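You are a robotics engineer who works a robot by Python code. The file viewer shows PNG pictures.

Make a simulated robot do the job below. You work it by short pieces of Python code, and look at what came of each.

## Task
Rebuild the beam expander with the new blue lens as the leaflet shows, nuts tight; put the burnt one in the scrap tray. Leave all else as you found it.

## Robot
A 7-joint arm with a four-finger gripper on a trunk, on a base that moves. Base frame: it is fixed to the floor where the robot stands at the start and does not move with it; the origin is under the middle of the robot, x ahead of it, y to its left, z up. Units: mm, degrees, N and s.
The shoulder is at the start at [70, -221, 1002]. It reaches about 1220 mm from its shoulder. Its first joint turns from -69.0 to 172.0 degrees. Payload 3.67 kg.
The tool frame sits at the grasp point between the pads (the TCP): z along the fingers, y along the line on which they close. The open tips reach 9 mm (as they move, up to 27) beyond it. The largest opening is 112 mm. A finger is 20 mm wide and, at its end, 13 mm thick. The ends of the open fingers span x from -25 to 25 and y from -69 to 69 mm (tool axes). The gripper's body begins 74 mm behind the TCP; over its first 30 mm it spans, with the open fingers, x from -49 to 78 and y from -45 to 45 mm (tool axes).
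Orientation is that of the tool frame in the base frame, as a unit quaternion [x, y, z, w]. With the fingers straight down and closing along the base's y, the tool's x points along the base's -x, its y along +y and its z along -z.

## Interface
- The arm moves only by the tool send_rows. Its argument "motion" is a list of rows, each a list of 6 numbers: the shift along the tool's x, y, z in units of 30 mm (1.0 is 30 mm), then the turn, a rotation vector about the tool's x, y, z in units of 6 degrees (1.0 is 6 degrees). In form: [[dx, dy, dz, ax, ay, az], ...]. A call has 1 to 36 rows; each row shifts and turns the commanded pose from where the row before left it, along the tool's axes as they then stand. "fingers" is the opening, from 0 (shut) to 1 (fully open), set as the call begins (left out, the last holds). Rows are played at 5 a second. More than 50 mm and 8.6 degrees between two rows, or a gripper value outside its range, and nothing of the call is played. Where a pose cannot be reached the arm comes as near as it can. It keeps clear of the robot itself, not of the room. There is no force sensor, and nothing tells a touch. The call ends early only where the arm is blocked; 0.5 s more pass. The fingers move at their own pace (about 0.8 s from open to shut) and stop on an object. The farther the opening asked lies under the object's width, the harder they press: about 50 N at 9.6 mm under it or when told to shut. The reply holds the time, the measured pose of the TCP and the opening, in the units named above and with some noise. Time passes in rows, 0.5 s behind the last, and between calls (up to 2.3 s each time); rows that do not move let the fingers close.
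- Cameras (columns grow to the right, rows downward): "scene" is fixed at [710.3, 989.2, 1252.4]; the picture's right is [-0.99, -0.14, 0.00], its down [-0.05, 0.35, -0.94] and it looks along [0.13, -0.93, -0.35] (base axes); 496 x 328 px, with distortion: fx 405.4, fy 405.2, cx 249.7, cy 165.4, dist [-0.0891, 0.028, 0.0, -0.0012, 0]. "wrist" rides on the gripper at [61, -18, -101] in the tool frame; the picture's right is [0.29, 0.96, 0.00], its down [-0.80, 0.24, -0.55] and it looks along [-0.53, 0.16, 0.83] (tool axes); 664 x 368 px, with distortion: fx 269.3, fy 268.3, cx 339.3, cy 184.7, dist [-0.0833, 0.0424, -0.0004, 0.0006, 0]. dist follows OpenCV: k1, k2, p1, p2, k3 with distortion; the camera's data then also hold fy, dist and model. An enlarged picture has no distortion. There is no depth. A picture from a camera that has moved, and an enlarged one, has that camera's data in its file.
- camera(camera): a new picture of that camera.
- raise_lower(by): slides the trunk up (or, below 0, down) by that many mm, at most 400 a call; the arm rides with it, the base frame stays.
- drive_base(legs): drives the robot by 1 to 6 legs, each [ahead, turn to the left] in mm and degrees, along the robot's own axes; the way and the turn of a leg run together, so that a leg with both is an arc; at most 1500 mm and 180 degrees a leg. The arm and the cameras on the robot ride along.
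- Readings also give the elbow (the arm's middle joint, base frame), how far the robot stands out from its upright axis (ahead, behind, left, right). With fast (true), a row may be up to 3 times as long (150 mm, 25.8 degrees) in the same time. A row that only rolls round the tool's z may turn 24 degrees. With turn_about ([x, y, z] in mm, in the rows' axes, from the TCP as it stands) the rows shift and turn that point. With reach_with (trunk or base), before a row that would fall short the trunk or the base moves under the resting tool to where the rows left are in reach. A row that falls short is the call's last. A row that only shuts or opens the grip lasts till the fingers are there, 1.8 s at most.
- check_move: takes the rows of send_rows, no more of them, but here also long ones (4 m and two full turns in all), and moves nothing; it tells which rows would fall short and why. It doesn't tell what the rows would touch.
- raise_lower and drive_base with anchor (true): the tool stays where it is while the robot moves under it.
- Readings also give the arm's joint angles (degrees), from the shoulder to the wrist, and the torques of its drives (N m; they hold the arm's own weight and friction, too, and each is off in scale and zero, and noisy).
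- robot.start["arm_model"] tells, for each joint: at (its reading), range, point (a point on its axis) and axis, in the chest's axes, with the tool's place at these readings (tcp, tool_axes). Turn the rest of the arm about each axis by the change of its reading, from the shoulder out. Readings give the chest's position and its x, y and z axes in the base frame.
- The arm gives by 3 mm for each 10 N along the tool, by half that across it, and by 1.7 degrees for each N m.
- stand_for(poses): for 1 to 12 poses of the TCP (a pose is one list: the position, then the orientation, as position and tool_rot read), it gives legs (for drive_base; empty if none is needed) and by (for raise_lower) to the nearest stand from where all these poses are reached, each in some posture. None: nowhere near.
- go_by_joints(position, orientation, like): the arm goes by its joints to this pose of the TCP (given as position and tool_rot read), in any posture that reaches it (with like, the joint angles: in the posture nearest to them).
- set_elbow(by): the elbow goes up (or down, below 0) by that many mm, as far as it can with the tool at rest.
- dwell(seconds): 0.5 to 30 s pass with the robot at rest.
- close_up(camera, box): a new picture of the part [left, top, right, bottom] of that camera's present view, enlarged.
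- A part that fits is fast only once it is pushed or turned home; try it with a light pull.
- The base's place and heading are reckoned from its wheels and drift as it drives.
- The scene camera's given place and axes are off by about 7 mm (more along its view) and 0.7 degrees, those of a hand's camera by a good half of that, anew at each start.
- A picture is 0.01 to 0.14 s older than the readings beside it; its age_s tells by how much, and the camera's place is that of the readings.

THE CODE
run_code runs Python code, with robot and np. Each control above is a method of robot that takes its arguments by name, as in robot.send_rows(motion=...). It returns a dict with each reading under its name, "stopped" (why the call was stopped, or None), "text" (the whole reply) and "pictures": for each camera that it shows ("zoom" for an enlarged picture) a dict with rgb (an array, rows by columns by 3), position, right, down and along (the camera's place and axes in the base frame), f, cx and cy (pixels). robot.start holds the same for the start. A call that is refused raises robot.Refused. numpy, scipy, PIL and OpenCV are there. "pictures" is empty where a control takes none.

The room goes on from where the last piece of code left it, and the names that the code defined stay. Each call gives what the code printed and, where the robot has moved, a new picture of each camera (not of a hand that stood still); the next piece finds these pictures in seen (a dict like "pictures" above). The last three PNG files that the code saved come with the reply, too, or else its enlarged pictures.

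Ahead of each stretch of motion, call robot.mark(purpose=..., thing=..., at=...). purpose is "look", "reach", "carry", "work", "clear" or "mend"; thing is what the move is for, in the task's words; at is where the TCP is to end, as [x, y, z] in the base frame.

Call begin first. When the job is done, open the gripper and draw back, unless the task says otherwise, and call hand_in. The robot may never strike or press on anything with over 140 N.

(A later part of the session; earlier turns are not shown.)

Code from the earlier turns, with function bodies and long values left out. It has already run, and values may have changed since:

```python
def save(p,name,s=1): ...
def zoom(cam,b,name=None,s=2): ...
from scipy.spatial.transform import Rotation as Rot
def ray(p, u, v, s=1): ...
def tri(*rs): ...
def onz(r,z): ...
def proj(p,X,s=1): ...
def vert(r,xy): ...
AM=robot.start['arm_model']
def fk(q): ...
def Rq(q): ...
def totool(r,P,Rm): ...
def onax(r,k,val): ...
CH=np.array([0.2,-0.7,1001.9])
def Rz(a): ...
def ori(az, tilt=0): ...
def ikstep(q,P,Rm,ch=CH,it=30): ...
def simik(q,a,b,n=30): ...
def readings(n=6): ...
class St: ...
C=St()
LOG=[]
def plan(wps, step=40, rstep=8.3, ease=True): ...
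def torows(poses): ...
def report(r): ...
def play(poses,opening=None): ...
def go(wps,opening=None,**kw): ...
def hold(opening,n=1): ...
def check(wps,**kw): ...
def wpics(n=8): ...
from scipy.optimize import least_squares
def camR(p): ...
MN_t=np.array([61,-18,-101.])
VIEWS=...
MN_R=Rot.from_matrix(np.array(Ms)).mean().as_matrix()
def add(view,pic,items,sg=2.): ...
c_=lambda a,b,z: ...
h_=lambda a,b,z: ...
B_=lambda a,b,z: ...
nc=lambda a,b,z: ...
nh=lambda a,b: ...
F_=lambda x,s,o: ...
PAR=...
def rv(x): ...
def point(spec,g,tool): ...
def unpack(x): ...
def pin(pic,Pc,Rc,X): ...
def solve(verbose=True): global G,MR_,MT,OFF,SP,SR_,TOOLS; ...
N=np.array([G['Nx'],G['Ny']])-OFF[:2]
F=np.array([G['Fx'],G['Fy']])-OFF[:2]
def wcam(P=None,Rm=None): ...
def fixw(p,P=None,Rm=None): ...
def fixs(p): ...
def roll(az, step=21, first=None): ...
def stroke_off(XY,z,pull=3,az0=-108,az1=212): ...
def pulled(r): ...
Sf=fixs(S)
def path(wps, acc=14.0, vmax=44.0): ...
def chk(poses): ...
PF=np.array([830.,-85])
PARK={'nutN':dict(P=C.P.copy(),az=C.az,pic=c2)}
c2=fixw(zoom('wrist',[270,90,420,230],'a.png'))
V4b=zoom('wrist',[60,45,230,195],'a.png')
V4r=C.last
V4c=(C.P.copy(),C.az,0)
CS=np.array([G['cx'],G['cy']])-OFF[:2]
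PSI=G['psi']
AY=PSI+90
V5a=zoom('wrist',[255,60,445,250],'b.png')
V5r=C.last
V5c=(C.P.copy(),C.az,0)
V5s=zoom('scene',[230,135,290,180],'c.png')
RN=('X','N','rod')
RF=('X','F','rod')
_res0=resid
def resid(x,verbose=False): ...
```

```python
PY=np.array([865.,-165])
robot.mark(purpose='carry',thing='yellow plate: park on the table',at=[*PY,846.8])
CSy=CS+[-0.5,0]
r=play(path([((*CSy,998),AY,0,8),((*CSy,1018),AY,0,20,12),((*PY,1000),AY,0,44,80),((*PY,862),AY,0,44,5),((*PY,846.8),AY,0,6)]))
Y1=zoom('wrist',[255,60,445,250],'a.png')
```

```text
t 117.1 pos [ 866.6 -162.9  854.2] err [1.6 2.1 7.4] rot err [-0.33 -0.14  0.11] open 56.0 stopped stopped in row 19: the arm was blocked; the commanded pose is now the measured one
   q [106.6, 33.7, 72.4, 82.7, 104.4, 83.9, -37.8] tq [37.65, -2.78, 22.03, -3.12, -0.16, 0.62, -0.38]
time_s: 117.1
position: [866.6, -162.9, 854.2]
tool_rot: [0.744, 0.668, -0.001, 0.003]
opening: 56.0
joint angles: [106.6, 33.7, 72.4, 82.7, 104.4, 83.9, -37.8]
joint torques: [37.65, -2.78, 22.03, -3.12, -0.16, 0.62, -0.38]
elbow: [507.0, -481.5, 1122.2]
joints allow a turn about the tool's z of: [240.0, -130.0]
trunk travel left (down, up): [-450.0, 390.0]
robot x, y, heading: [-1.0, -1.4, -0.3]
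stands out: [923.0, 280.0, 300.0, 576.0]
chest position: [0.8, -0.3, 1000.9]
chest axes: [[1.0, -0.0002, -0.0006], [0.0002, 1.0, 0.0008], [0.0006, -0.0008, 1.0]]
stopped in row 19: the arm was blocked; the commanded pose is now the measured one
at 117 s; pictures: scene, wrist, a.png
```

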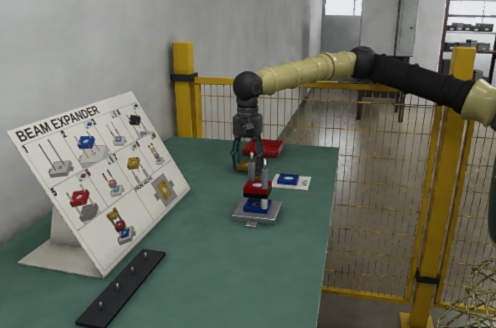

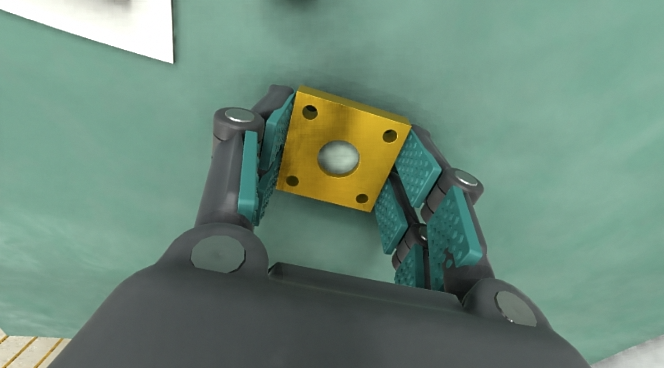

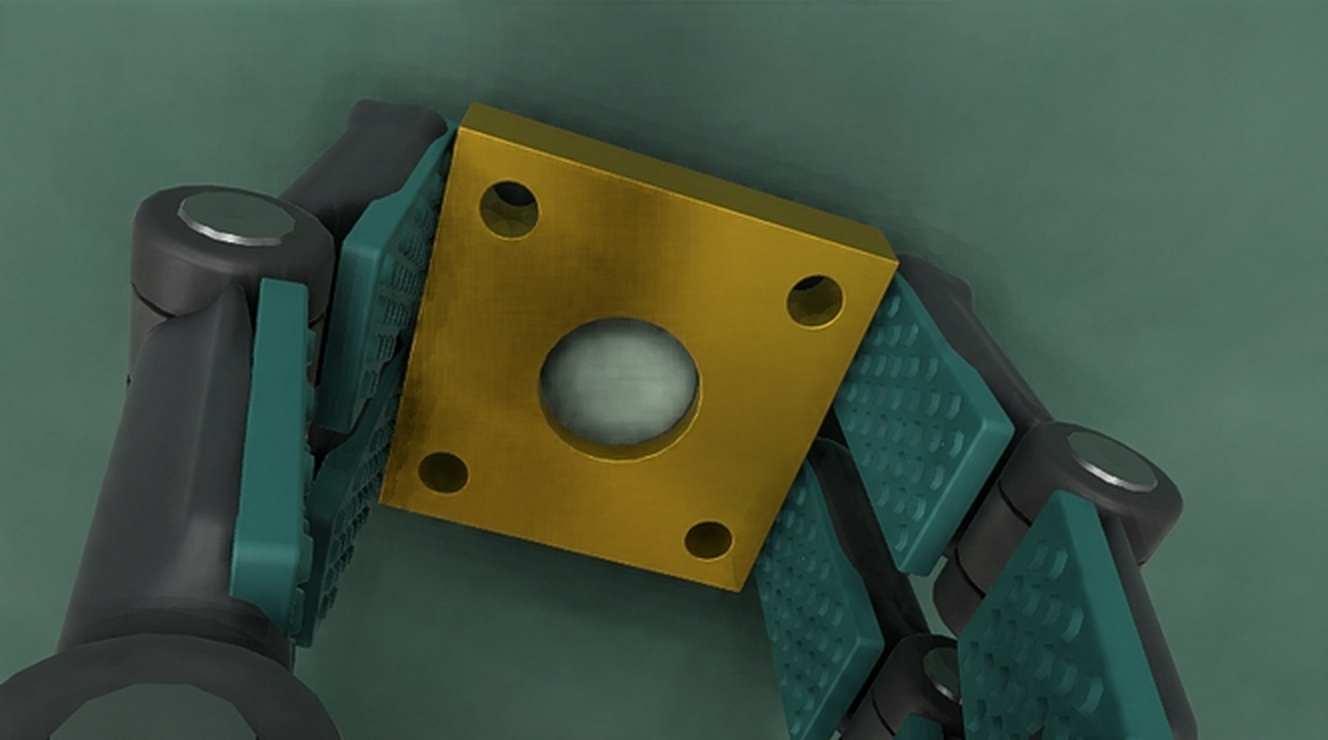

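```python
Psave=C.P.copy();C.P=np.array([*CS,968.5])
ps=path([((*CSy,998),AY,0,8),((*CSy,1018),AY,0,20,12),((*PY,1000),AY,0,44,80),((*PY,862),AY,0,44,5),((*PY,846.8),AY,0,6)])
for i,p in enumerate(ps): print(i+1,p[0])
C.P=Psave
uv=proj(Sf,[*PY,830])[0];b=fixs(zoom('scene',[uv[0]-24,uv[1]-20,uv[0]+24,uv[1]+12],'b.png'))
for a_,b_ in [(1,1),(-1,1),(1,-1)]:
    X=Rz(PSI)@np.array([28*a_,28*b_,0])+[866.6,-162.9,0]
    print(a_,b_,proj(b,[X+[0,0,820],X+[0,0,827],X+[0,0,839]],2))
w=zoom('wrist',[0,0,664,368]);print(w['position'],w['position']-C.R@MN_t)
```

```text
1 [800.44 133.52 973.82]
2 [800.31 133.52 981.43]
3 [800.18 133.52 989.04]
4 [800.06 133.52 996.64]
5 [ 800.06  133.37 1008.52]
6 [ 804.22  114.3  1016.84]
7 [ 812.05   78.29 1014.67]
8 [ 820.94   37.47 1012.21]
9 [ 829.82   -3.35 1009.75]
10 [ 838.7   -44.17 1007.29]
11 [ 847.59  -84.98 1004.82]
12 [ 856.28 -124.94  996.87]
13 [ 863.01 -155.85  970.71]
14 [ 865.   -165.    930.43]
15 [ 865.   -165.    893.34]
16 [ 865.  -165.   868.8]
17 [ 865.   -165.    856.93]
18 [ 865.   -165.    851.22]
19 [ 865.  -165.   846.8]
1 1 [[256.39 520.76]
 [255.65 476.77]
 [254.38 400.97]]
-1 1 [[621.3  550.71]
 [621.25 506.32]
 [621.17 429.83]]
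1 -1 [[353.21 398.34]
 [352.68 355.89]
 [351.76 282.77]]
[ 854.6 -101.6  955.7] [ 865.82 -164.2   854.7 ]
at 117 s; pictures: b.png
```

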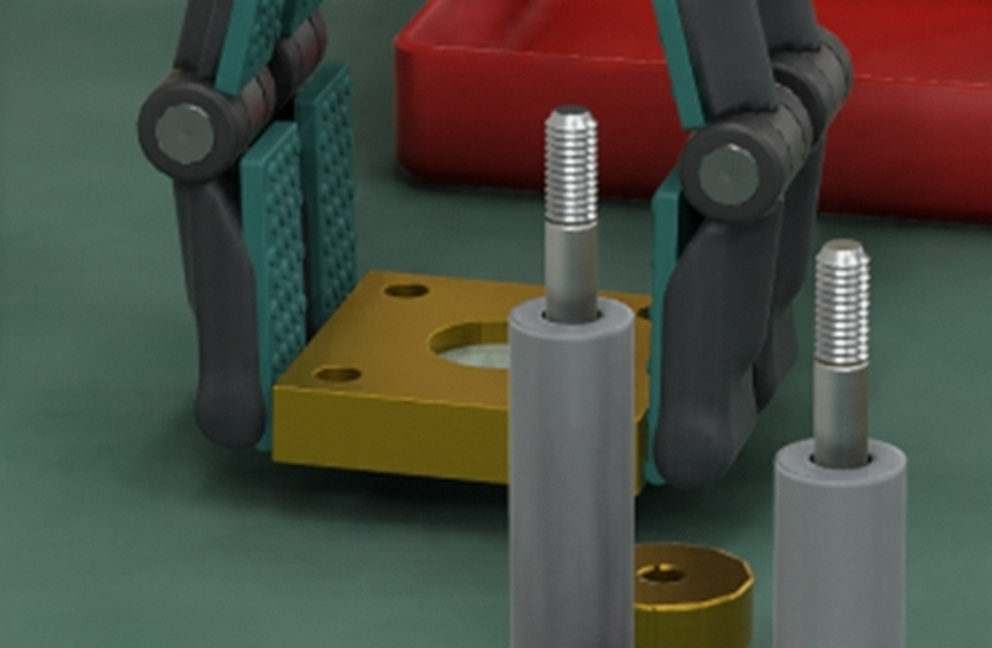

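```python
e=fixs(zoom('scene',[300,30,496,160],'a.png'))
f=fixs(zoom('scene',[330,220,496,328],'b.png'))
print(proj(e,[507,-481.5,1122],2))
```

```text
[[299.65 174.05]]
at 117 s; pictures: a.png, b.png
```

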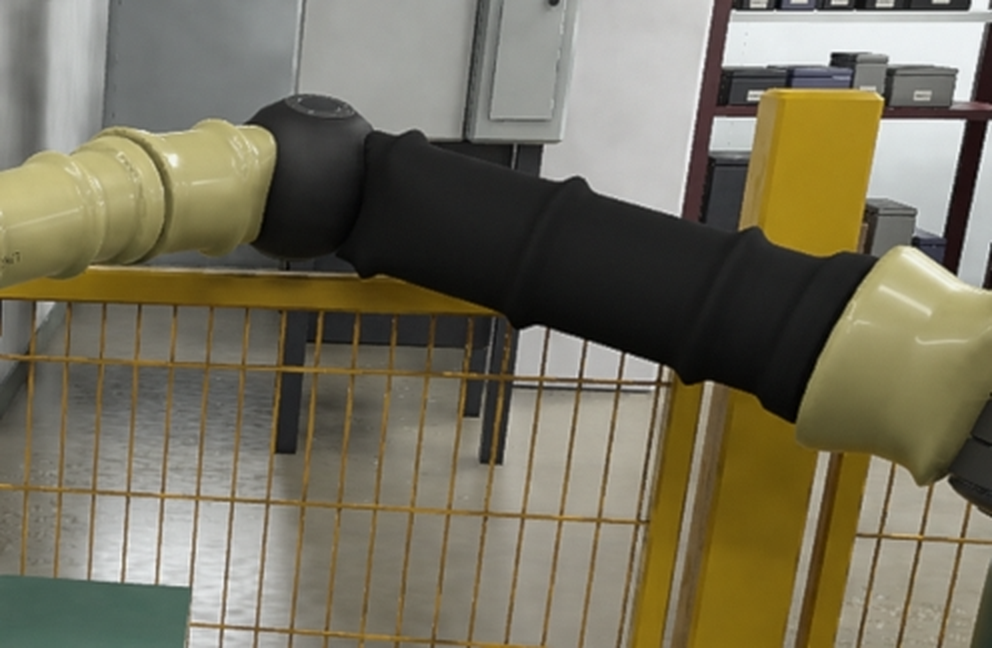

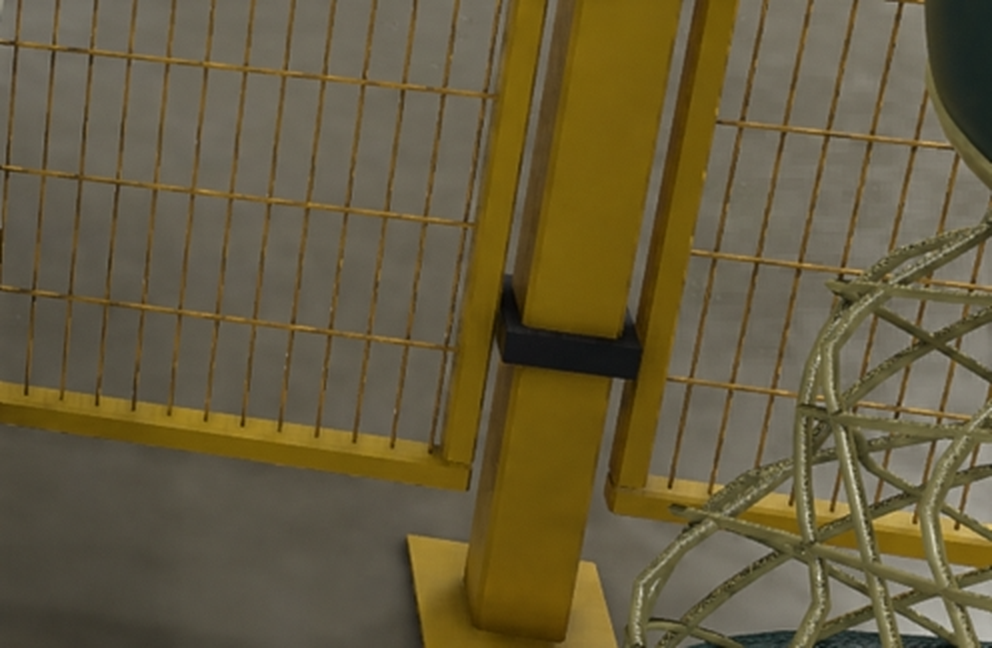

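```python
p1=onz(ray(f,477,628,2),8);p2=onz(ray(f,565,640,2),8);print('post foot',p1,p2)
print('post top',vert(ray(e,778,98,2),p1[:2]))
for yy in (p1[1]-30,):
    for u,v in [(100,270),(350,277),(560,300)]: print('rail',onax(ray(e,u,v,2),1,yy))
for u,v in [(200,80),(300,83),(440,88),(182,42)]: print('rail',onax(ray(Sf,u,v),1,p1[1]-30))
for r_ in LOG[-8:]: print(r_['chest position'],r_['chest axes'],r_['elbow'],r_['position'])
```

```text
post foot [ 192.95 -465.72    8.  ] [ 130.68 -460.98    8.  ]
post top [ 193.82 -466.03 1176.22]
rail [ 645.12 -495.72 1049.79]
rail [ 462.48 -495.72 1047.08]
rail [ 311.64 -495.72 1032.48]
rail [1088.25 -495.72 1047.78]
rail [ 716.55 -495.72 1041.9 ]
rail [ 219.62 -495.72 1036.36]
rail [1150.22 -495.72 1186.05]
[0.1, -0.9, 1001.3] [[1.0, 0.0, -0.0001], [0.0, 1.0, 0.0002], [0.0001, -0.0002, 1.0]] [503.2, -245.9, 1286.2] [818.9, 112.1, 986.5]
[0.1, -0.8, 1001.3] [[1.0, 0.0001, -0.0001], [-0.0001, 1.0, 0.0001], [0.0001, -0.0001, 1.0]] [503.2, -245.9, 1286.2] [817.6, 111.8, 986.3]
[0.2, -0.9, 1001.3] [[1.0, 0.0, -0.0002], [0.0, 1.0, 0.0001], [0.0002, -0.0001, 1.0]] [559.4, -289.9, 1176.6] [818.3, 112.1, 989.3]
[0.3, -1.1, 1001.8] [[1.0, 0.0, -0.0003], [0.0, 1.0, 0.0004], [0.0003, -0.0004, 1.0]] [526.4, -453.4, 1111.6] [830.5, -85.3, 849.1]
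[0.2, -1.1, 1001.8] [[1.0, 0.0, -0.0002], [0.0, 1.0, 0.0003], [0.0002, -0.0003, 1.0]] [526.4, -453.4, 1111.6] [830.7, -85.6, 849.1]
[0.3, -0.9, 1002.0] [[1.0, 0.0002, -0.0003], [-0.0002, 1.0, 0.0002], [0.0003, -0.0002, 1.0]] [559.2, -282.4, 1175.1] [800.7, 133.0, 967.7]
[0.1, -0.9, 1002.0] [[1.0, 0.0, -0.0001], [0.0, 1.0, 0.0002], [0.0001, -0.0002, 1.0]] [559.2, -282.4, 1175.1] [800.3, 133.3, 968.1]
[0.8, -0.3, 1000.9] [[1.0, -0.0002, -0.0006], [0.0002, 1.0, 0.0008], [0.0006, -0.0008, 1.0]] [507.0, -481.5, 1122.2] [866.6, -162.9, 854.2]
at 117 s; pictures: none, as the robot has not moved
```

```python
def ikw(q,P,Rm,W,it=12):
    q=np.array(q,float)
    for _ in range(it):
        p,Rr,pts,axs=fk(q)
        e=np.r_[P-CH-p,Rot.from_matrix(Rm@Rr.T).as_rotvec()*300]
        if np.linalg.norm(e)<1e-2:break
        J=np.vstack([np.cross(axs,p-pts).T,axs.T*300])
        q+=np.degrees(W*(J.T@np.linalg.solve((J*W)@J.T+1e-2*np.eye(6),e)))
    return q
def simq(q,poses,W=np.ones(7)):
    out=[]
    for p,az,t in poses:
        q=ikw(q,p,ori(az,t),W);out.append(q)
    return np.array(out)
def elbow(q): return fk(q)[2][3]+CH
q=simq([133.6,-2,45.7,76.4,147.9,69.8,156.5],[(np.array([*N,985]),a,0) for a in np.linspace(-108,212,30)])[-1];print(q,'real',[107,9.6,88.5,76.7,105.8,95.1,-145])
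q=simq([107,9.6,88.5,76.7,105.8,95.1,-145],[(np.array([*N,985]),a,0) for a in np.linspace(212,-108,30)])[-1];print(q,'real',[132.8,-1.1,47.2,76.3,146.2,70.5,157.4])
Q=simq([109.9,10.5,81.5,75.7,110.2,90.7,-20.0],ps);print(Q[-3:],[elbow(q) for q in Q[-3:]],'real',[106.6,33.7,72.4,82.7,104.4,83.9,-37.8])
print(fk([106.6,33.7,72.4,82.7,104.4,83.9,-37.8])[0]+CH,fk([104.4,30.4,76.2,87.1,102.7,84.4,-25.5])[0]+CH,fk([109.9,10.5,81.5,75.7,110.2,90.7,-20.0])[0]+CH)
for r_ in LOG[-12:]: print(r_['time_s'],np.array(r_['position'])-(fk(r_['joint angles'])[0]+CH))
```

```text
[ 106.91    9.41   88.63   76.22  105.91   95.29 -144.65] real [107, 9.6, 88.5, 76.7, 105.8, 95.1, -145]
[132.58  -1.01  47.8   76.22 145.33  70.86 157.98] real [132.8, -1.1, 47.2, 76.3, 146.2, 70.5, 157.4]
[[103.94  34.44  76.62  82.46 102.1   86.26 -37.44]
 [103.63  34.46  76.48  82.56 101.88  85.9  -37.39]
 [103.38  34.48  76.38  82.63 101.71  85.61 -37.34]] [array([ 507.79, -486.85, 1102.04]), array([ 508.22, -487.08, 1099.53]), array([ 508.56, -487.23, 1097.58])] real [106.6, 33.7, 72.4, 82.7, 104.4, 83.9, -37.8]
[ 864.35 -162.88  856.89] [830.57 -85.58 849.25] [800.58 133.4  967.91]
90.3 [ 0.99  0.33 -0.66]
91.5 [-0.38  2.38  0.58]
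95.3 [ 0.75  1.36 -0.03]
96.2 [-0.03  1.21  0.19]
99.9 [ 0.51  1.86 -0.01]
100.4 [-0.05  1.4   0.36]
103.3 [ 0.18  1.93 -0.56]
106.5 [-0.07  0.28 -0.15]
107.1 [ 0.13 -0.02 -0.15]
110.3 [-0.07  0.67 -0.13]
111.6 [-0.28 -0.1   0.19]
117.1 [ 2.25 -0.02 -2.69]
at 117 s; pictures: none, as the robot has not moved
```

```python
def segd(a,b,c,d):
    s=np.linspace(0,1,40)[:,None];A=a+(b-a)*s;t=np.clip((A-c)@(d-c)/((d-c)@(d-c)),0,1)[:,None];return np.linalg.norm(A-(c+(d-c)*t),axis=1).min()
RAIL=(np.array([190,-497,1028.]),np.array([1150,-598,1028.]));POST=(np.array([162,-493,0.]),np.array([162,-493,1160.]))
def fence(q):
    pts=fk(q)[2]+CH;sh,el,wr=pts[1],pts[3],pts[5]
    return min(segd(sh,el,*RAIL)-17,segd(el,wr,*RAIL)-17,segd(sh,el,*POST)-44)-62
def elbow_by(q,by):
    q=np.array(q,float);p0,R0_=fk(q)[:2];z0=elbow(q)[2]
    for _ in range(400):
        p,Rr,pts,axs=fk(q);J=np.vstack([np.cross(axs,p-pts).T,axs.T*300]);n=np.linalg.svd(J)[2][-1]
        dz=(elbow(q+n*0.1)[2]-elbow(q)[2])/0.1;e=z0+by-elbow(q)[2]
        if abs(e)<0.5: break
        q=ikw(q+n*np.clip(e/dz,-1,1),p0+CH,R0_,np.ones(7))
    return q
def tour(q,start,pts,verbose=True):
    a=start
    for b in pts:
        Q=simq(q,[(np.array(a[0])+(np.array(b[0])-np.array(a[0]))*s,a[1]+(b[1]-a[1])*s,a[2]+(b[2]-a[2])*s) for s in np.linspace(0,1,16)[1:]]);q=Q[-1];a=b
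        if verbose: print(b,q.round(0),elbow(q).round(0),'fence',round(min(fence(x) for x in Q)))
    return q
qn=np.array(C.last['joint angles']);print(fence(qn),fence([103.63,34.46,76.48,82.56,101.88,85.9,-37.39]),fence([104.4,30.4,76.2,87.1,102.7,84.4,-25.5]))
for by in (70,):
    q=elbow_by(qn,by);print(q,elbow(q),fence(q))
    tour(q,((865,-163,854),AY,0),[((865,-163,847),AY,0),((783,155,950),AY,0),((900,-10,870),AY,0),((818,111,950),AY,0),((900,-70,870),AY,0),((795,134,1020),PSI,55),((795,134,920),PSI,55),((860,290,856),PSI,55),((795,134,905),PSI,55),((780,155,885),15,55),((715,270,858),15,55),((795,134,870),PSI,55),((795,134,1010),PSI,55),((830,-365,900),PSI,55),((830,-365,860),PSI,55),((730,-81,857),PSI,55),((795,134,1010),PSI,55),((900,-70,870),AY,0),((830,-25,850),120,0),((783,155,985),212,0),((783,155,985),-108,0),((830,-85,850),55,0)])
```

```text
25.482782580937254 4.587665245987353 33.28421190631059
[116.3   29.71  56.12  82.7  115.59  74.61 -41.24] [ 497.39 -453.47 1190.62] 88.44330325245224
((865, -163, 847), np.float64(83.72457045848714), 0) [116.  30.  56.  83. 116.  74. -41.] [ 500. -454. 1185.] fence 86
((783, 155, 950), np.float64(83.72457045848714), 0) [120.   6.  65.  78. 125.  78. -23.] [ 528. -246. 1250.] fence 93
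((900, -10, 870), np.float64(83.72457045848714), 0) [113.  15.  60.  70. 120.  77. -38.] [ 548. -325. 1183.] fence 139
((818, 111, 950), np.float64(83.72457045848714), 0) [119.   9.  64.  75. 124.  79. -27.] [ 531. -269. 1241.] fence 140
((900, -70, 870), np.float64(83.72457045848714), 0) [114.  20.  59.  73. 119.  77. -40.] [ 535. -370. 1185.] fence 124
((795, 134, 1020), np.float64(-6.27542954151286), 55) [149.  -6.  41. 103.  83.  46. 114.] [ 362. -146. 1427.] fence 107
((795, 134, 920), np.float64(-6.27542954151286), 55) [142. -10.  37. 106.  72.  46. 127.] [ 404. -113. 1387.] fence 179
((860, 290, 856), np.float64(-6.27542954151286), 55) [129. -22.  38.  81.  81.  49. 117.] [ 457.   -2. 1274.] fence 180
((795, 134, 905), np.float64(-6.27542954151286), 55) [141. -10.  37. 106.  70.  46. 129.] [ 409. -107. 1381.] fence 180
((780, 155, 885), 15, 55) [138.  -4.  38. 111.  46.  37. 131.] [ 435. -166. 1370.] fence 176
((715, 270, 858), 15, 55) [138. -15.  44. 108.  54.  43. 133.] [ 422.  -64. 1353.] fence 177
((795, 134, 870), np.float64(-6.27542954151286), 55) [138. -11.  36. 106.  67.  47. 133.] [ 430. -103. 1360.] fence 180
((795, 134, 1010), np.float64(-6.27542954151286), 55) [148.  -6.  41. 104.  81.  46. 115.] [ 368. -145. 1423.] fence 179
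((830, -365, 900), np.float64(-6.27542954151286), 55) [148.  35.  11. 116.  33.  31. 119.] [ 331. -514. 1346.] fence 19
((830, -365, 860), np.float64(-6.27542954151286), 55) [143.  37.  13. 116.  29.  34. 121.] [ 350. -531. 1315.] fence 12
((730, -81, 857), np.float64(-6.27542954151286), 55) [138.  16.  33. 128.  44.  57. 135.] [ 433. -343. 1356.] fence 18
((795, 134, 1010), np.float64(-6.27542954151286), 55) [143.  -1.  47. 104.  77.  54. 113.] [ 405. -191. 1400.] fence 127
((900, -70, 870), np.float64(83.72457045848714), 0) [113.  20.  59.  73. 118.  77. -40.] [ 536. -371. 1183.] fence 107
((830, -25, 850), 120, 0) [113.  22.  63.  85. 113.  75. -65.] [ 532. -387. 1179.] fence 118
((783, 155, 985), 212, 0) [ 113.    9.   80.   76.  113.   89. -147.] [ 551. -267. 1197.] fence 120
((783, 155, 985), -108, 0) [142. -12.  29.  76. 170.  65. 142.] [ 408.  -94. 1377.] fence 156
((830, -85, 850), 55, 0) [121.  22.  49.  87. 123.  67.  -8.] [ 502. -395. 1238.] fence 111
at 117 s; pictures: none, as the robot has not moved
```

```python
robot.mark(purpose='mend',thing='elbow clear of the fence',at=[865,-164,855])
r=robot.set_elbow(by=40);print(r['text']);LOG.append(r);C.last=r
w=zoom('wrist',[0,0,664,368]);print('cam TCP',w['position']-C.R@MN_t,'fk',fk(r['joint angles'])[0]+r['chest position'],Rot.from_matrix(camR(w)@MN_R.T@C.R.T).as_rotvec(degrees=True),Rot.from_matrix(Rq(r['tool_rot'])@C.R.T).as_rotvec(degrees=True),Rot.from_matrix(fk(r['joint angles'])[1]@C.R.T).as_rotvec(degrees=True))
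b=fixs(zoom('scene',[uv[0]-24,uv[1]-20,uv[0]+24,uv[1]+12],'b.png'))
```

```text
time_s: 118.2
position: [866.7, -162.7, 854.1]
tool_rot: [0.744, 0.668, 0.0, 0.002]
opening: 56.0
joint angles: [112.6, 31.5, 62.2, 82.6, 111.1, 78.1, -39.7]
joint torques: [37.33, -4.06, 20.75, -4.67, -0.18, 0.71, -0.3]
elbow: [500.2, -467.7, 1164.9]
trunk travel left (down, up): [-450.0, 390.0]
robot x, y, heading: [-0.9, -1.4, -0.3]
stands out: [925.0, 280.0, 300.0, 564.0]
chest position: [-0.5, -0.9, 1002.9]
chest axes: [[1.0, 0.0, -0.0005], [0.0, 1.0, 0.0006], [0.0005, -0.0006, 1.0]]
cam TCP [ 865.92 -164.    854.8 ] fk [ 864.08 -163.54  855.7 ] [-0.18 -0.    0.13] [-0.17 -0.15  0.11] [-0.34 -0.13  0.15]
at 118 s; pictures: scene, wrist, b.png
```

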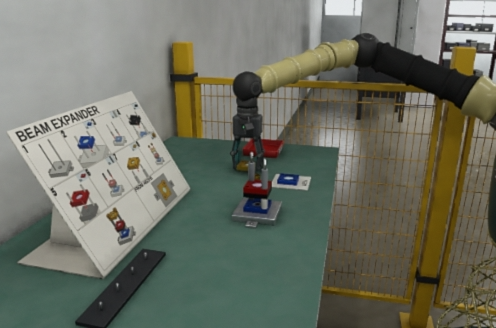

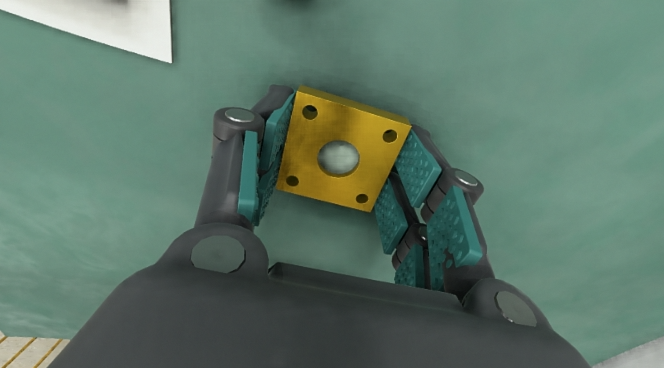

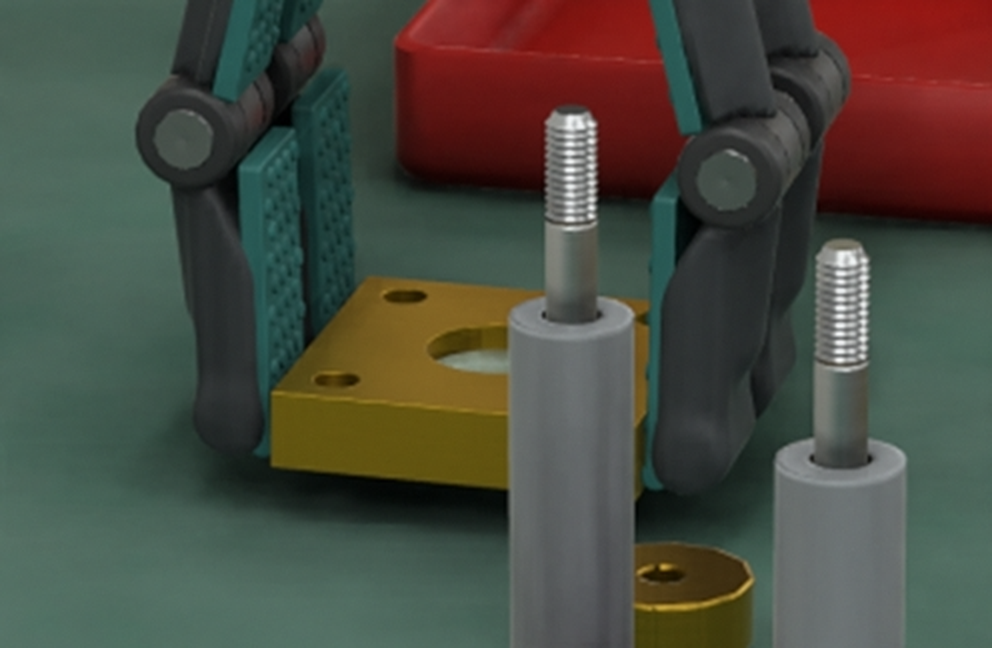

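```python
C.P=np.array([864.3,-163.2,856.2]);C.R=rv([-0.15,-0.08,0.1])@ori(AY,0);NBLK=len(LOG)
ERR=[]
_rep=report
def report(r):
    _rep(r);q=r['joint angles'];p,Rr=fk(q)[:2];Rc=np.array(r['chest axes']).T
    pf=Rc@p+r['chest position'];print('   fk err',pf-C.P,Rot.from_matrix(Rc@Rr@C.R.T).as_rotvec(degrees=True),'elbow',r['elbow'],'fence',round(fence(q)))
    ERR.append((r['time_s'],C.P.copy(),C.az,C.t,np.array(r['position'])-C.P,pf-C.P,Rot.from_matrix(Rq(r['tool_rot'])@C.R.T).as_rotvec(degrees=True)))
def safe(poses):
    Q=simq(C.last['joint angles'],poses);lo=np.array(AM['range'])[:,0];hi=np.array(AM['range'])[:,1]
    m=np.minimum(Q-lo,hi-Q).min(0);fc=min(fence(q) for q in Q)
    print('   predicted: rows',len(poses),'fence',round(fc),'joint margins',m.round(0),'end q',Q[-1].round(0));assert fc>25
    return poses
PY=np.array([864.3,-163.2])
robot.mark(purpose='carry',thing='yellow plate: park on the table',at=[*PY,847.3])
r=play(safe(path([((*PY,847.3),AY,0,4)])))
Y1=zoom('wrist',[255,60,445,250],'a.png');b=fixs(zoom('scene',[uv[0]-24,uv[1]-20,uv[0]+24,uv[1]+12],'b.png'))
```

```text
predicted: rows 3 fence 63 joint margins [ 58.  55.  85.  61.  53.  37. 132.] end q [112.  32.  62.  83. 111.  78. -40.]
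t 119.0 pos [ 864.4 -161.2  848.8] err [0.1 2.  1.5] rot err [-0.33 -0.14  0.11] open 56.0 stopped None
   q [112.2, 31.5, 62.0, 82.8, 110.8, 77.5, -39.5] tq [36.41, -2.99, 19.86, -4.3, -0.32, 0.46, -0.22]
   fk err [-0.68  0.44  0.29] [-0.29 -0.17  0.13] elbow [503.3, -464.0, 1165.5] fence 64
at 119 s; pictures: scene, wrist, a.png, b.png
```

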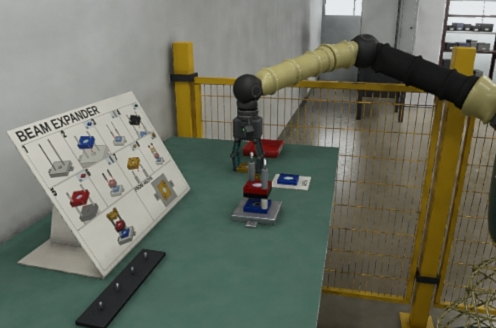

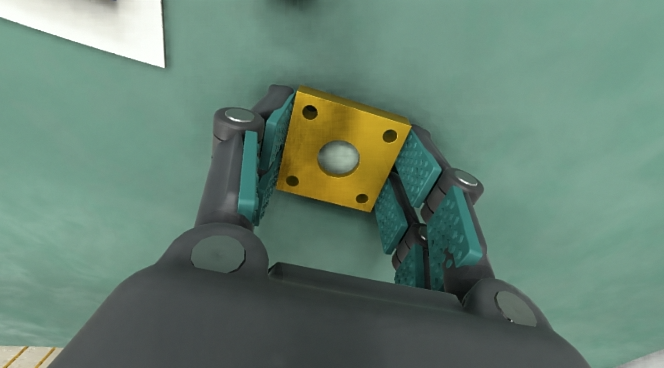

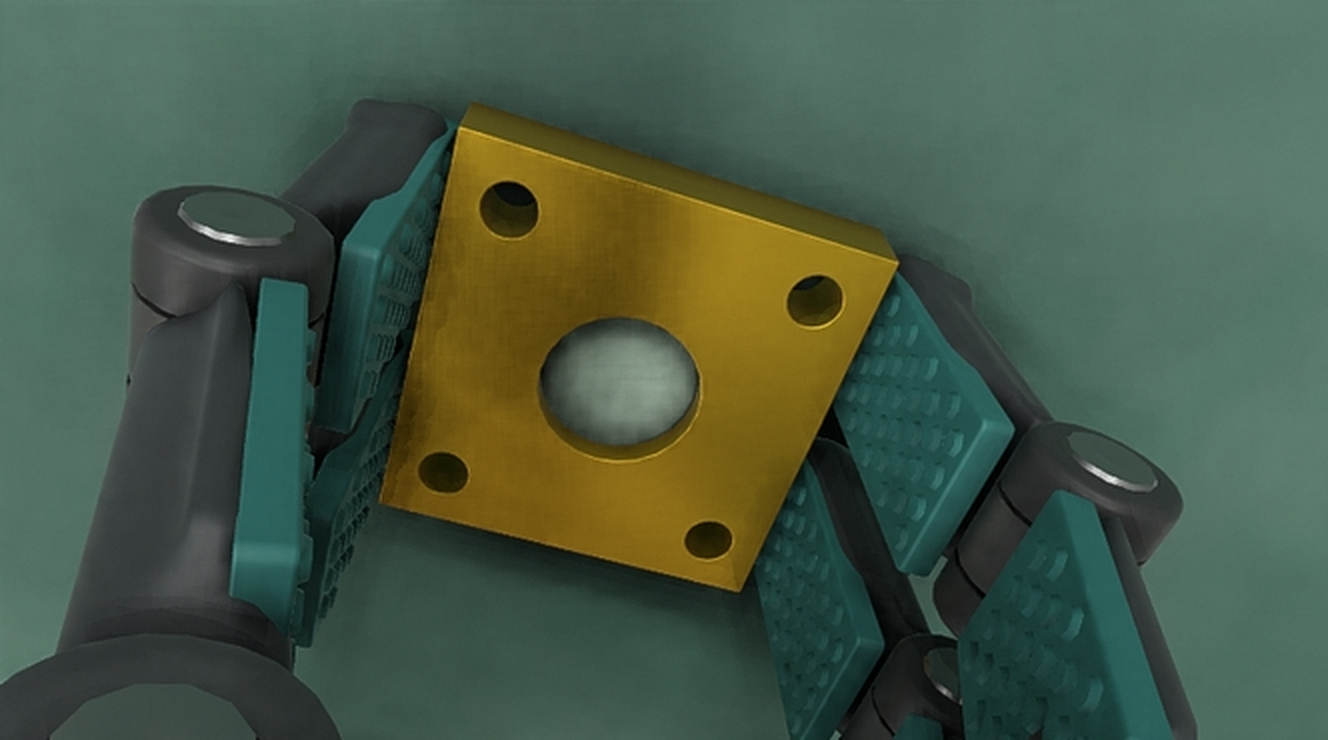

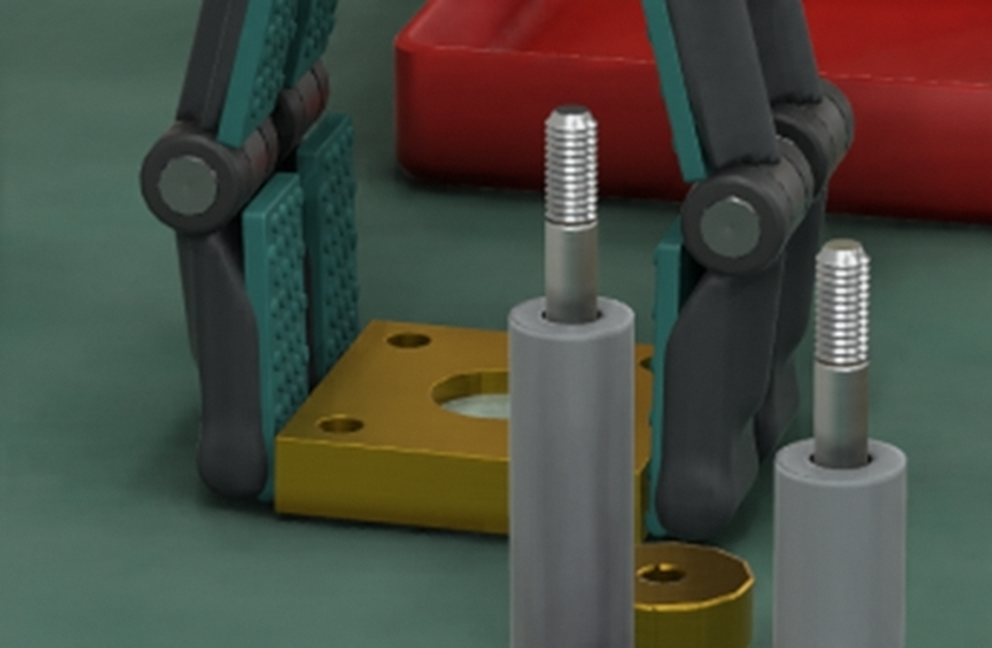

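```python
robot.mark(purpose='clear',thing='yellow plate',at=[*PY,875])
r=hold(68)
Y2=zoom('wrist',[255,60,445,250],'a.png');PARK['yellow']=dict(P=C.P.copy(),az=C.az,pic=Y2)
def xy(az): return np.array([np.cos(np.radians(az)),np.sin(np.radians(az))])
RODN=np.array([G['Nx'],G['Ny']])-[0.3,-0.4];RODF=np.array([G['Fx'],G['Fy']])-[0.3,-0.4]
AL=45.;TF=RODF-15*xy(AL);TN=RODN-15*xy(AL)
robot.mark(purpose='reach',thing='far long spacer',at=[*TF,941])
r=play(safe(path([((*PY,875),AY,0,20,5),((*PY,1015),70,0,44,80),((*TF,1012),AL,0,44,14),((*TF,1000),AL,0,20)])))
```

```text
t 119.6 pos [ 864.7 -161.5  848.6] err [0.4 1.7 1.3] rot err [-0.17 -0.15  0.11] open 67.6 stopped None
   q [112.1, 31.5, 62.0, 82.8, 110.8, 77.5, -39.6] tq [36.17, -2.87, 19.9, -4.71, -0.44, 0.54, -0.27]
   fk err [-1.03  0.34 -1.01] [-0.29 -0.07  0.23] elbow [503.3, -464.0, 1165.5] fence 63
   predicted: rows 13 fence 65 joint margins [ 47.  33.  81.  61.  38.  28. 132.] end q [122.  10.  65.  76. 125.  82.  11.]
t 122.7 pos [806.9 102.4 999.7] err [-0.3   1.76 -0.3 ] rot err [-0.34 -0.39  0.18] open 67.6 stopped None
   q [122.1, 10.0, 65.2, 76.0, 125.0, 82.2, 11.3] tq [35.5, 8.35, 16.66, -7.18, -0.22, 0.5, -0.29]
   fk err [-1.05  0.96 -1.  ] [-0.25 -0.27  0.18] elbow [514.9, -279.1, 1264.5] fence 151
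at 123 s; pictures: scene, wrist, a.png
```

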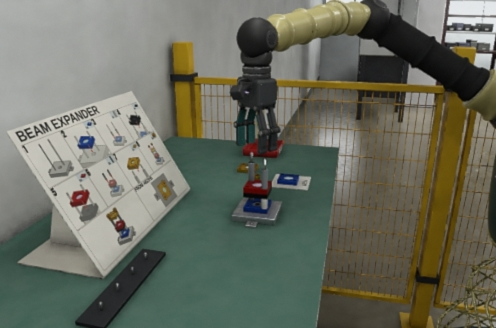

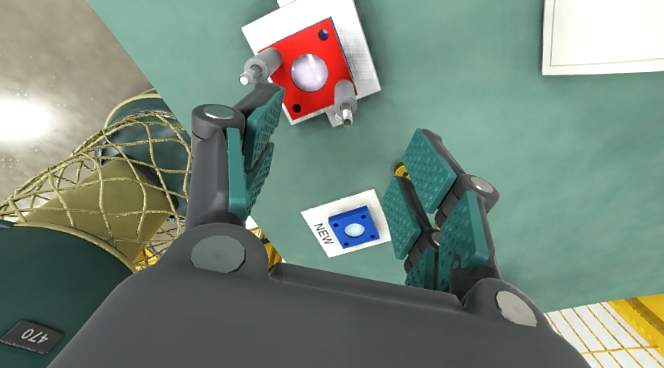

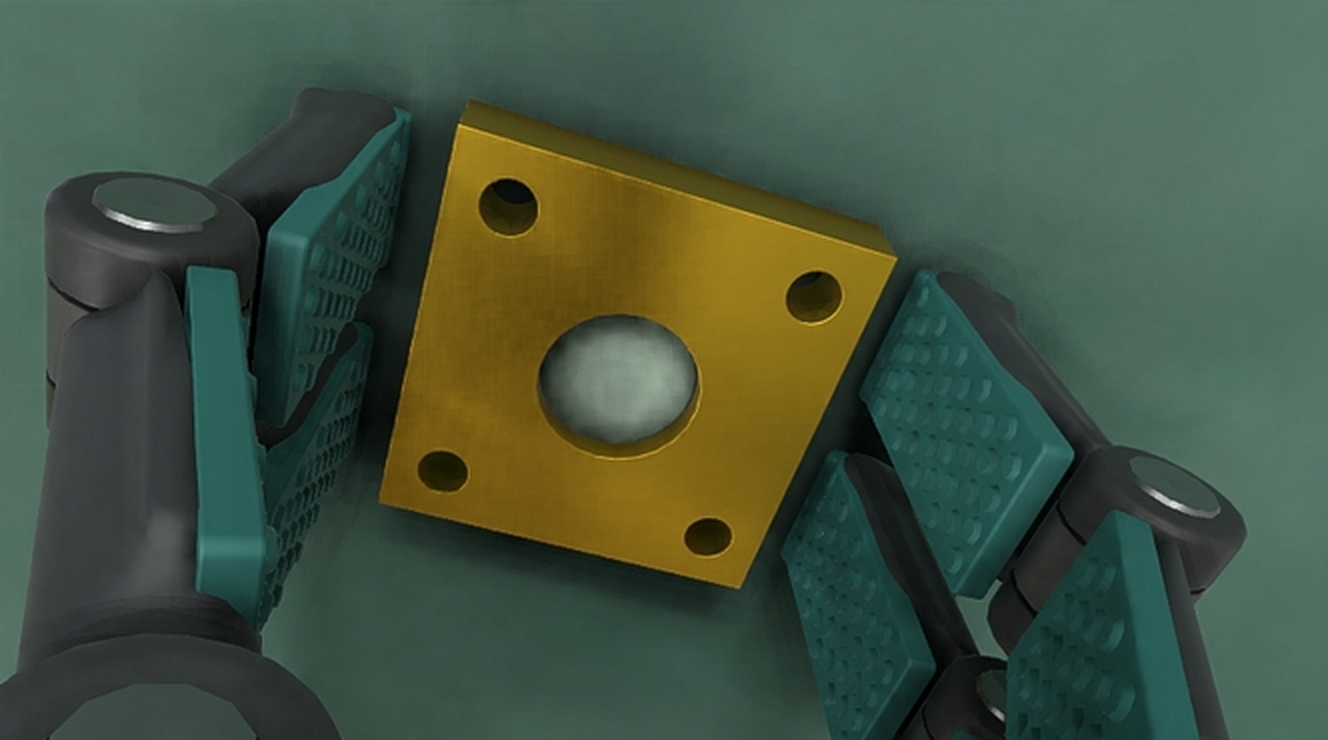

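```python
V6a=zoom('wrist',[230,0,400,135],'a.png');V6b=zoom('wrist',[295,185,400,262],'b.png');V6r=C.last
```

```text
at 123 s; pictures: a.png, b.png
```

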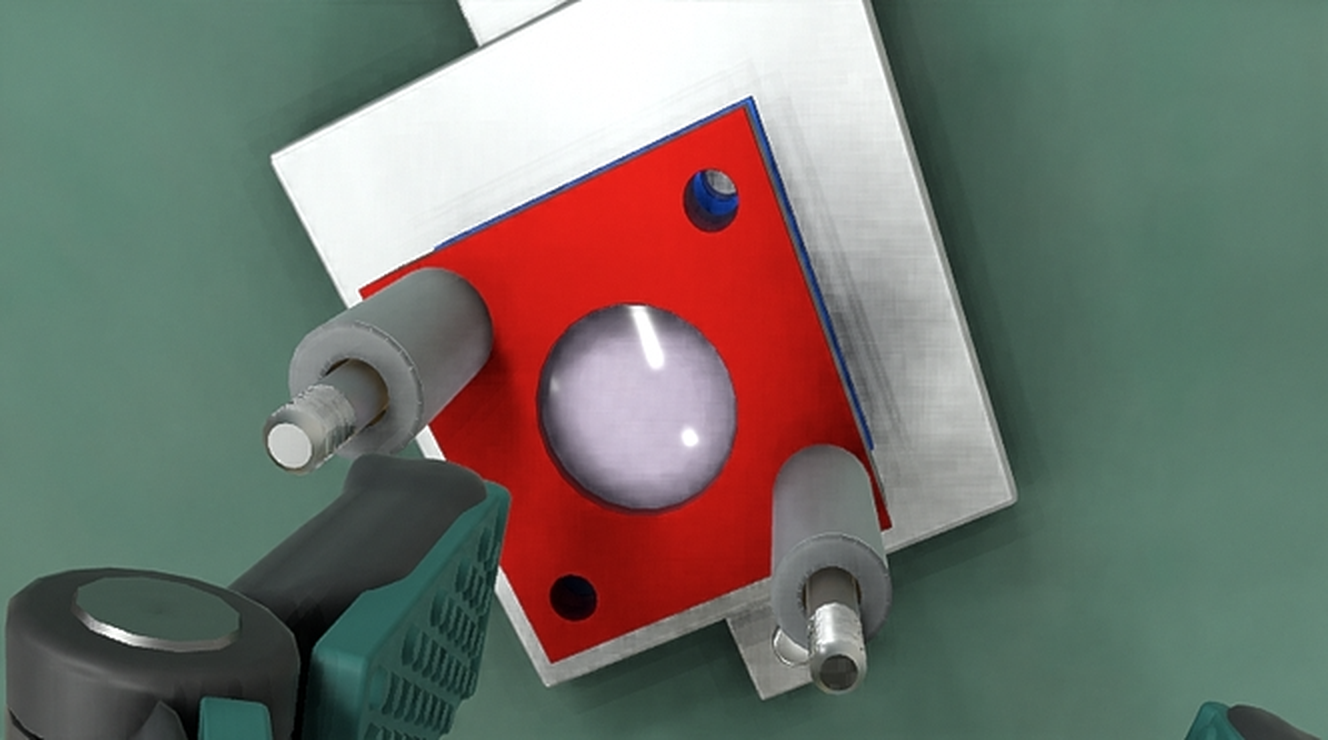

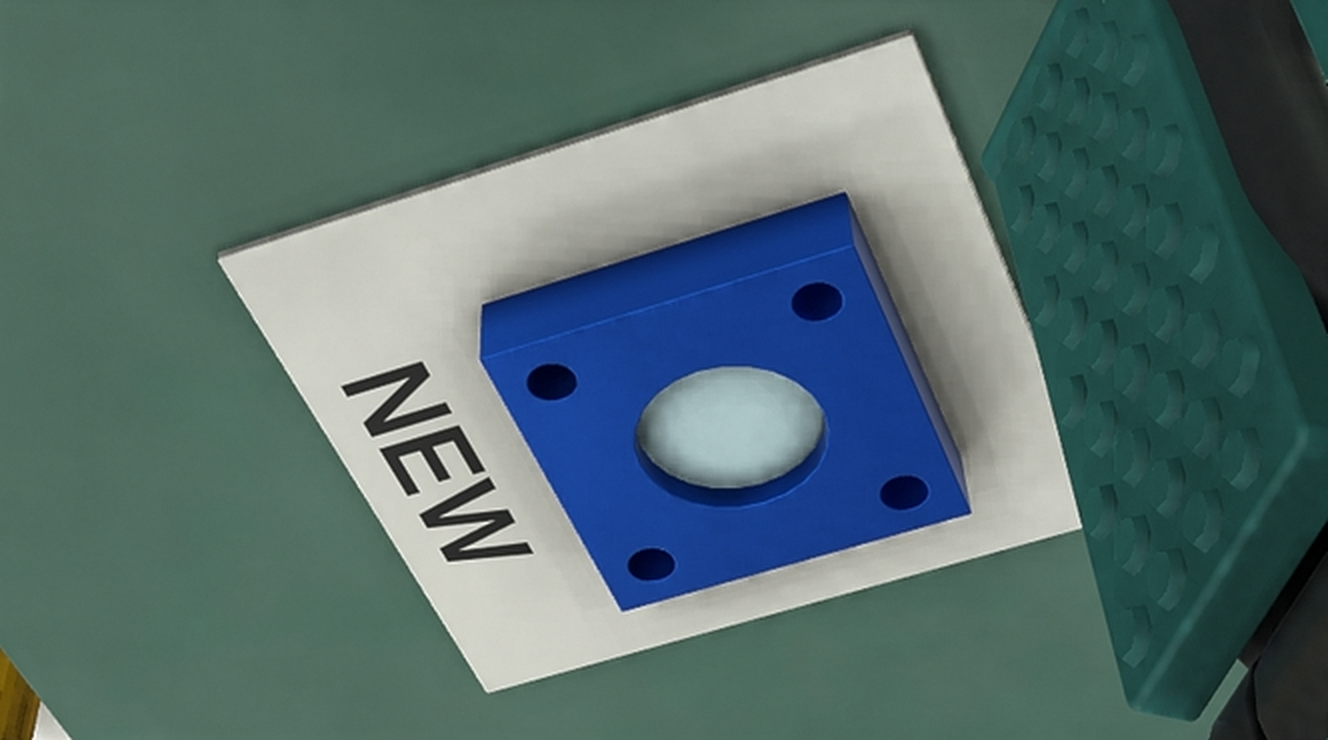

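```python
def locate(obs,P=None,Rm=None,rs=0.3,ps=3.,quiet=False):
    P=C.P if P is None else P;Rm=C.R if Rm is None else Rm
    Xs=[point(s,G,None) if isinstance(s,tuple) else np.array(s,float) for _,s,_,_ in obs]
    def f(x):
        Rt=rv(x[3:])@Rm;Pc=P+x[:3]+Rt@MT;Rc=Rt@MR_
        return np.r_[np.concatenate([(pin(o[0],Pc,Rc,X)-o[2:])/2 for o,X in zip(obs,Xs)]),x[:3]/ps,x[3:]/rs]
    o=least_squares(f,np.zeros(6),loss='soft_l1');sd=np.sqrt(np.diag(np.linalg.inv(o.jac.T@o.jac)))
    if not quiet: print('true - cmd',o.x[:3],'rot',o.x[3:],'sd',sd,'res px',(o.fun[:-6]*2).round(0))
    return P+o.x[:3],rv(o.x[3:])@Rm
ob=[(V6a,RN,289,445),(V6a,RF,839,669),(V6a,c_(1,1,'rt'),744,106),(V6a,c_(-1,1,'rt'),359,290),(V6a,c_(-1,-1,'rt'),552,663),(V6a,c_(1,-1,'rt'),891,528),(V6a,h_(1,1,'rt'),711,200),(V6a,h_(-1,-1,'rt'),573,597),(V6a,B_(-1,1,'bb'),270,159),(V6a,B_(-1,-1,'bb'),547,686),(V6a,B_(1,-1,'bb'),1017,500)]
ob+=[(V6b,nh(-1,1),552,382),(V6b,nh(1,1),817,301),(V6b,nh(-1,-1),651,564),(V6b,nh(1,-1),904,492),(V6b,nc(-1,1,'nt'),480,360),(V6b,nc(1,1,'nt'),854,245),(V6b,nc(-1,-1,'nt'),622,610),(V6b,nc(1,-1,'nt'),971,513)]
Pt,Rt=locate(ob)
```

```text
true - cmd [ 0.61  0.76 -0.85] rot [-0.22 -0.26  0.17] sd [0.23 0.14 0.37 0.07 0.11 0.05] res px [ 1. -1. -1.  2. -1.  1.  1. -0. -1. -1. -0. -2.  0.  0.  1. -0. -1. -2. -1.  2.  0.  1.  0. -1.  1.  0.  1.  0.  0.  0.  0. -1. -1. -0.  0.  1. -0.  0.]
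at 123 s; pictures: none, as the robot has not moved
```

```python
C.R=rv([-0.2,-0.24,0.12])@C.R;C.P=C.P+[0.4,1.1,-0.3]
r=play(safe(path([((*TF,941),AL,0,25)])),28)
SB=[290,85,400,185]
a=fixw(zoom('wrist',SB,'a.png'));print(proj(a,[[G['Fx'],G['Fy'],G['rod']],[G['Fx'],G['Fy'],941]],2))
r=hold(7)
L1=zoom('wrist',SB,'b.png');b=fixs(zoom('scene',[230,135,290,190],'c.png'))
```

```text
predicted: rows 5 fence 150 joint margins [ 48.  33.  82.  65.  39.  33. 159.] end q [119.  10.  64.  79. 123.  78.  13.]
t 123.9 pos [805.9 101.1 937.9] err [-1.3   0.46 -3.1 ] rot err [0.08 0.41 0.28] open 27.4 stopped None
   q [119.1, 10.5, 63.7, 78.6, 123.0, 78.1, 12.6] tq [36.35, 6.97, 18.15, -6.8, -0.36, 0.56, -0.28]
   fk err [-0.79 -0.23 -2.27] [0.08 0.23 0.17] elbow [531.9, -284.4, 1236.5] fence 150
[[708.89 685.16]
 [692.67 462.06]]
t 124.7 pos [805.9 100.4 938.1] err [-1.3  -0.24 -2.9 ] rot err [0.08 0.41 0.28] open 14.3 stopped None
   q [119.1, 10.6, 63.7, 78.8, 123.0, 78.1, 12.6] tq [35.44, 7.58, 17.0, -7.8, -0.37, 0.52, -0.37]
   fk err [-1.96 -0.88 -2.82] [0.06 0.31 0.25] elbow [527.6, -283.8, 1238.2] fence 150
at 125 s; pictures: scene, wrist, a.png, b.png, c.png
```

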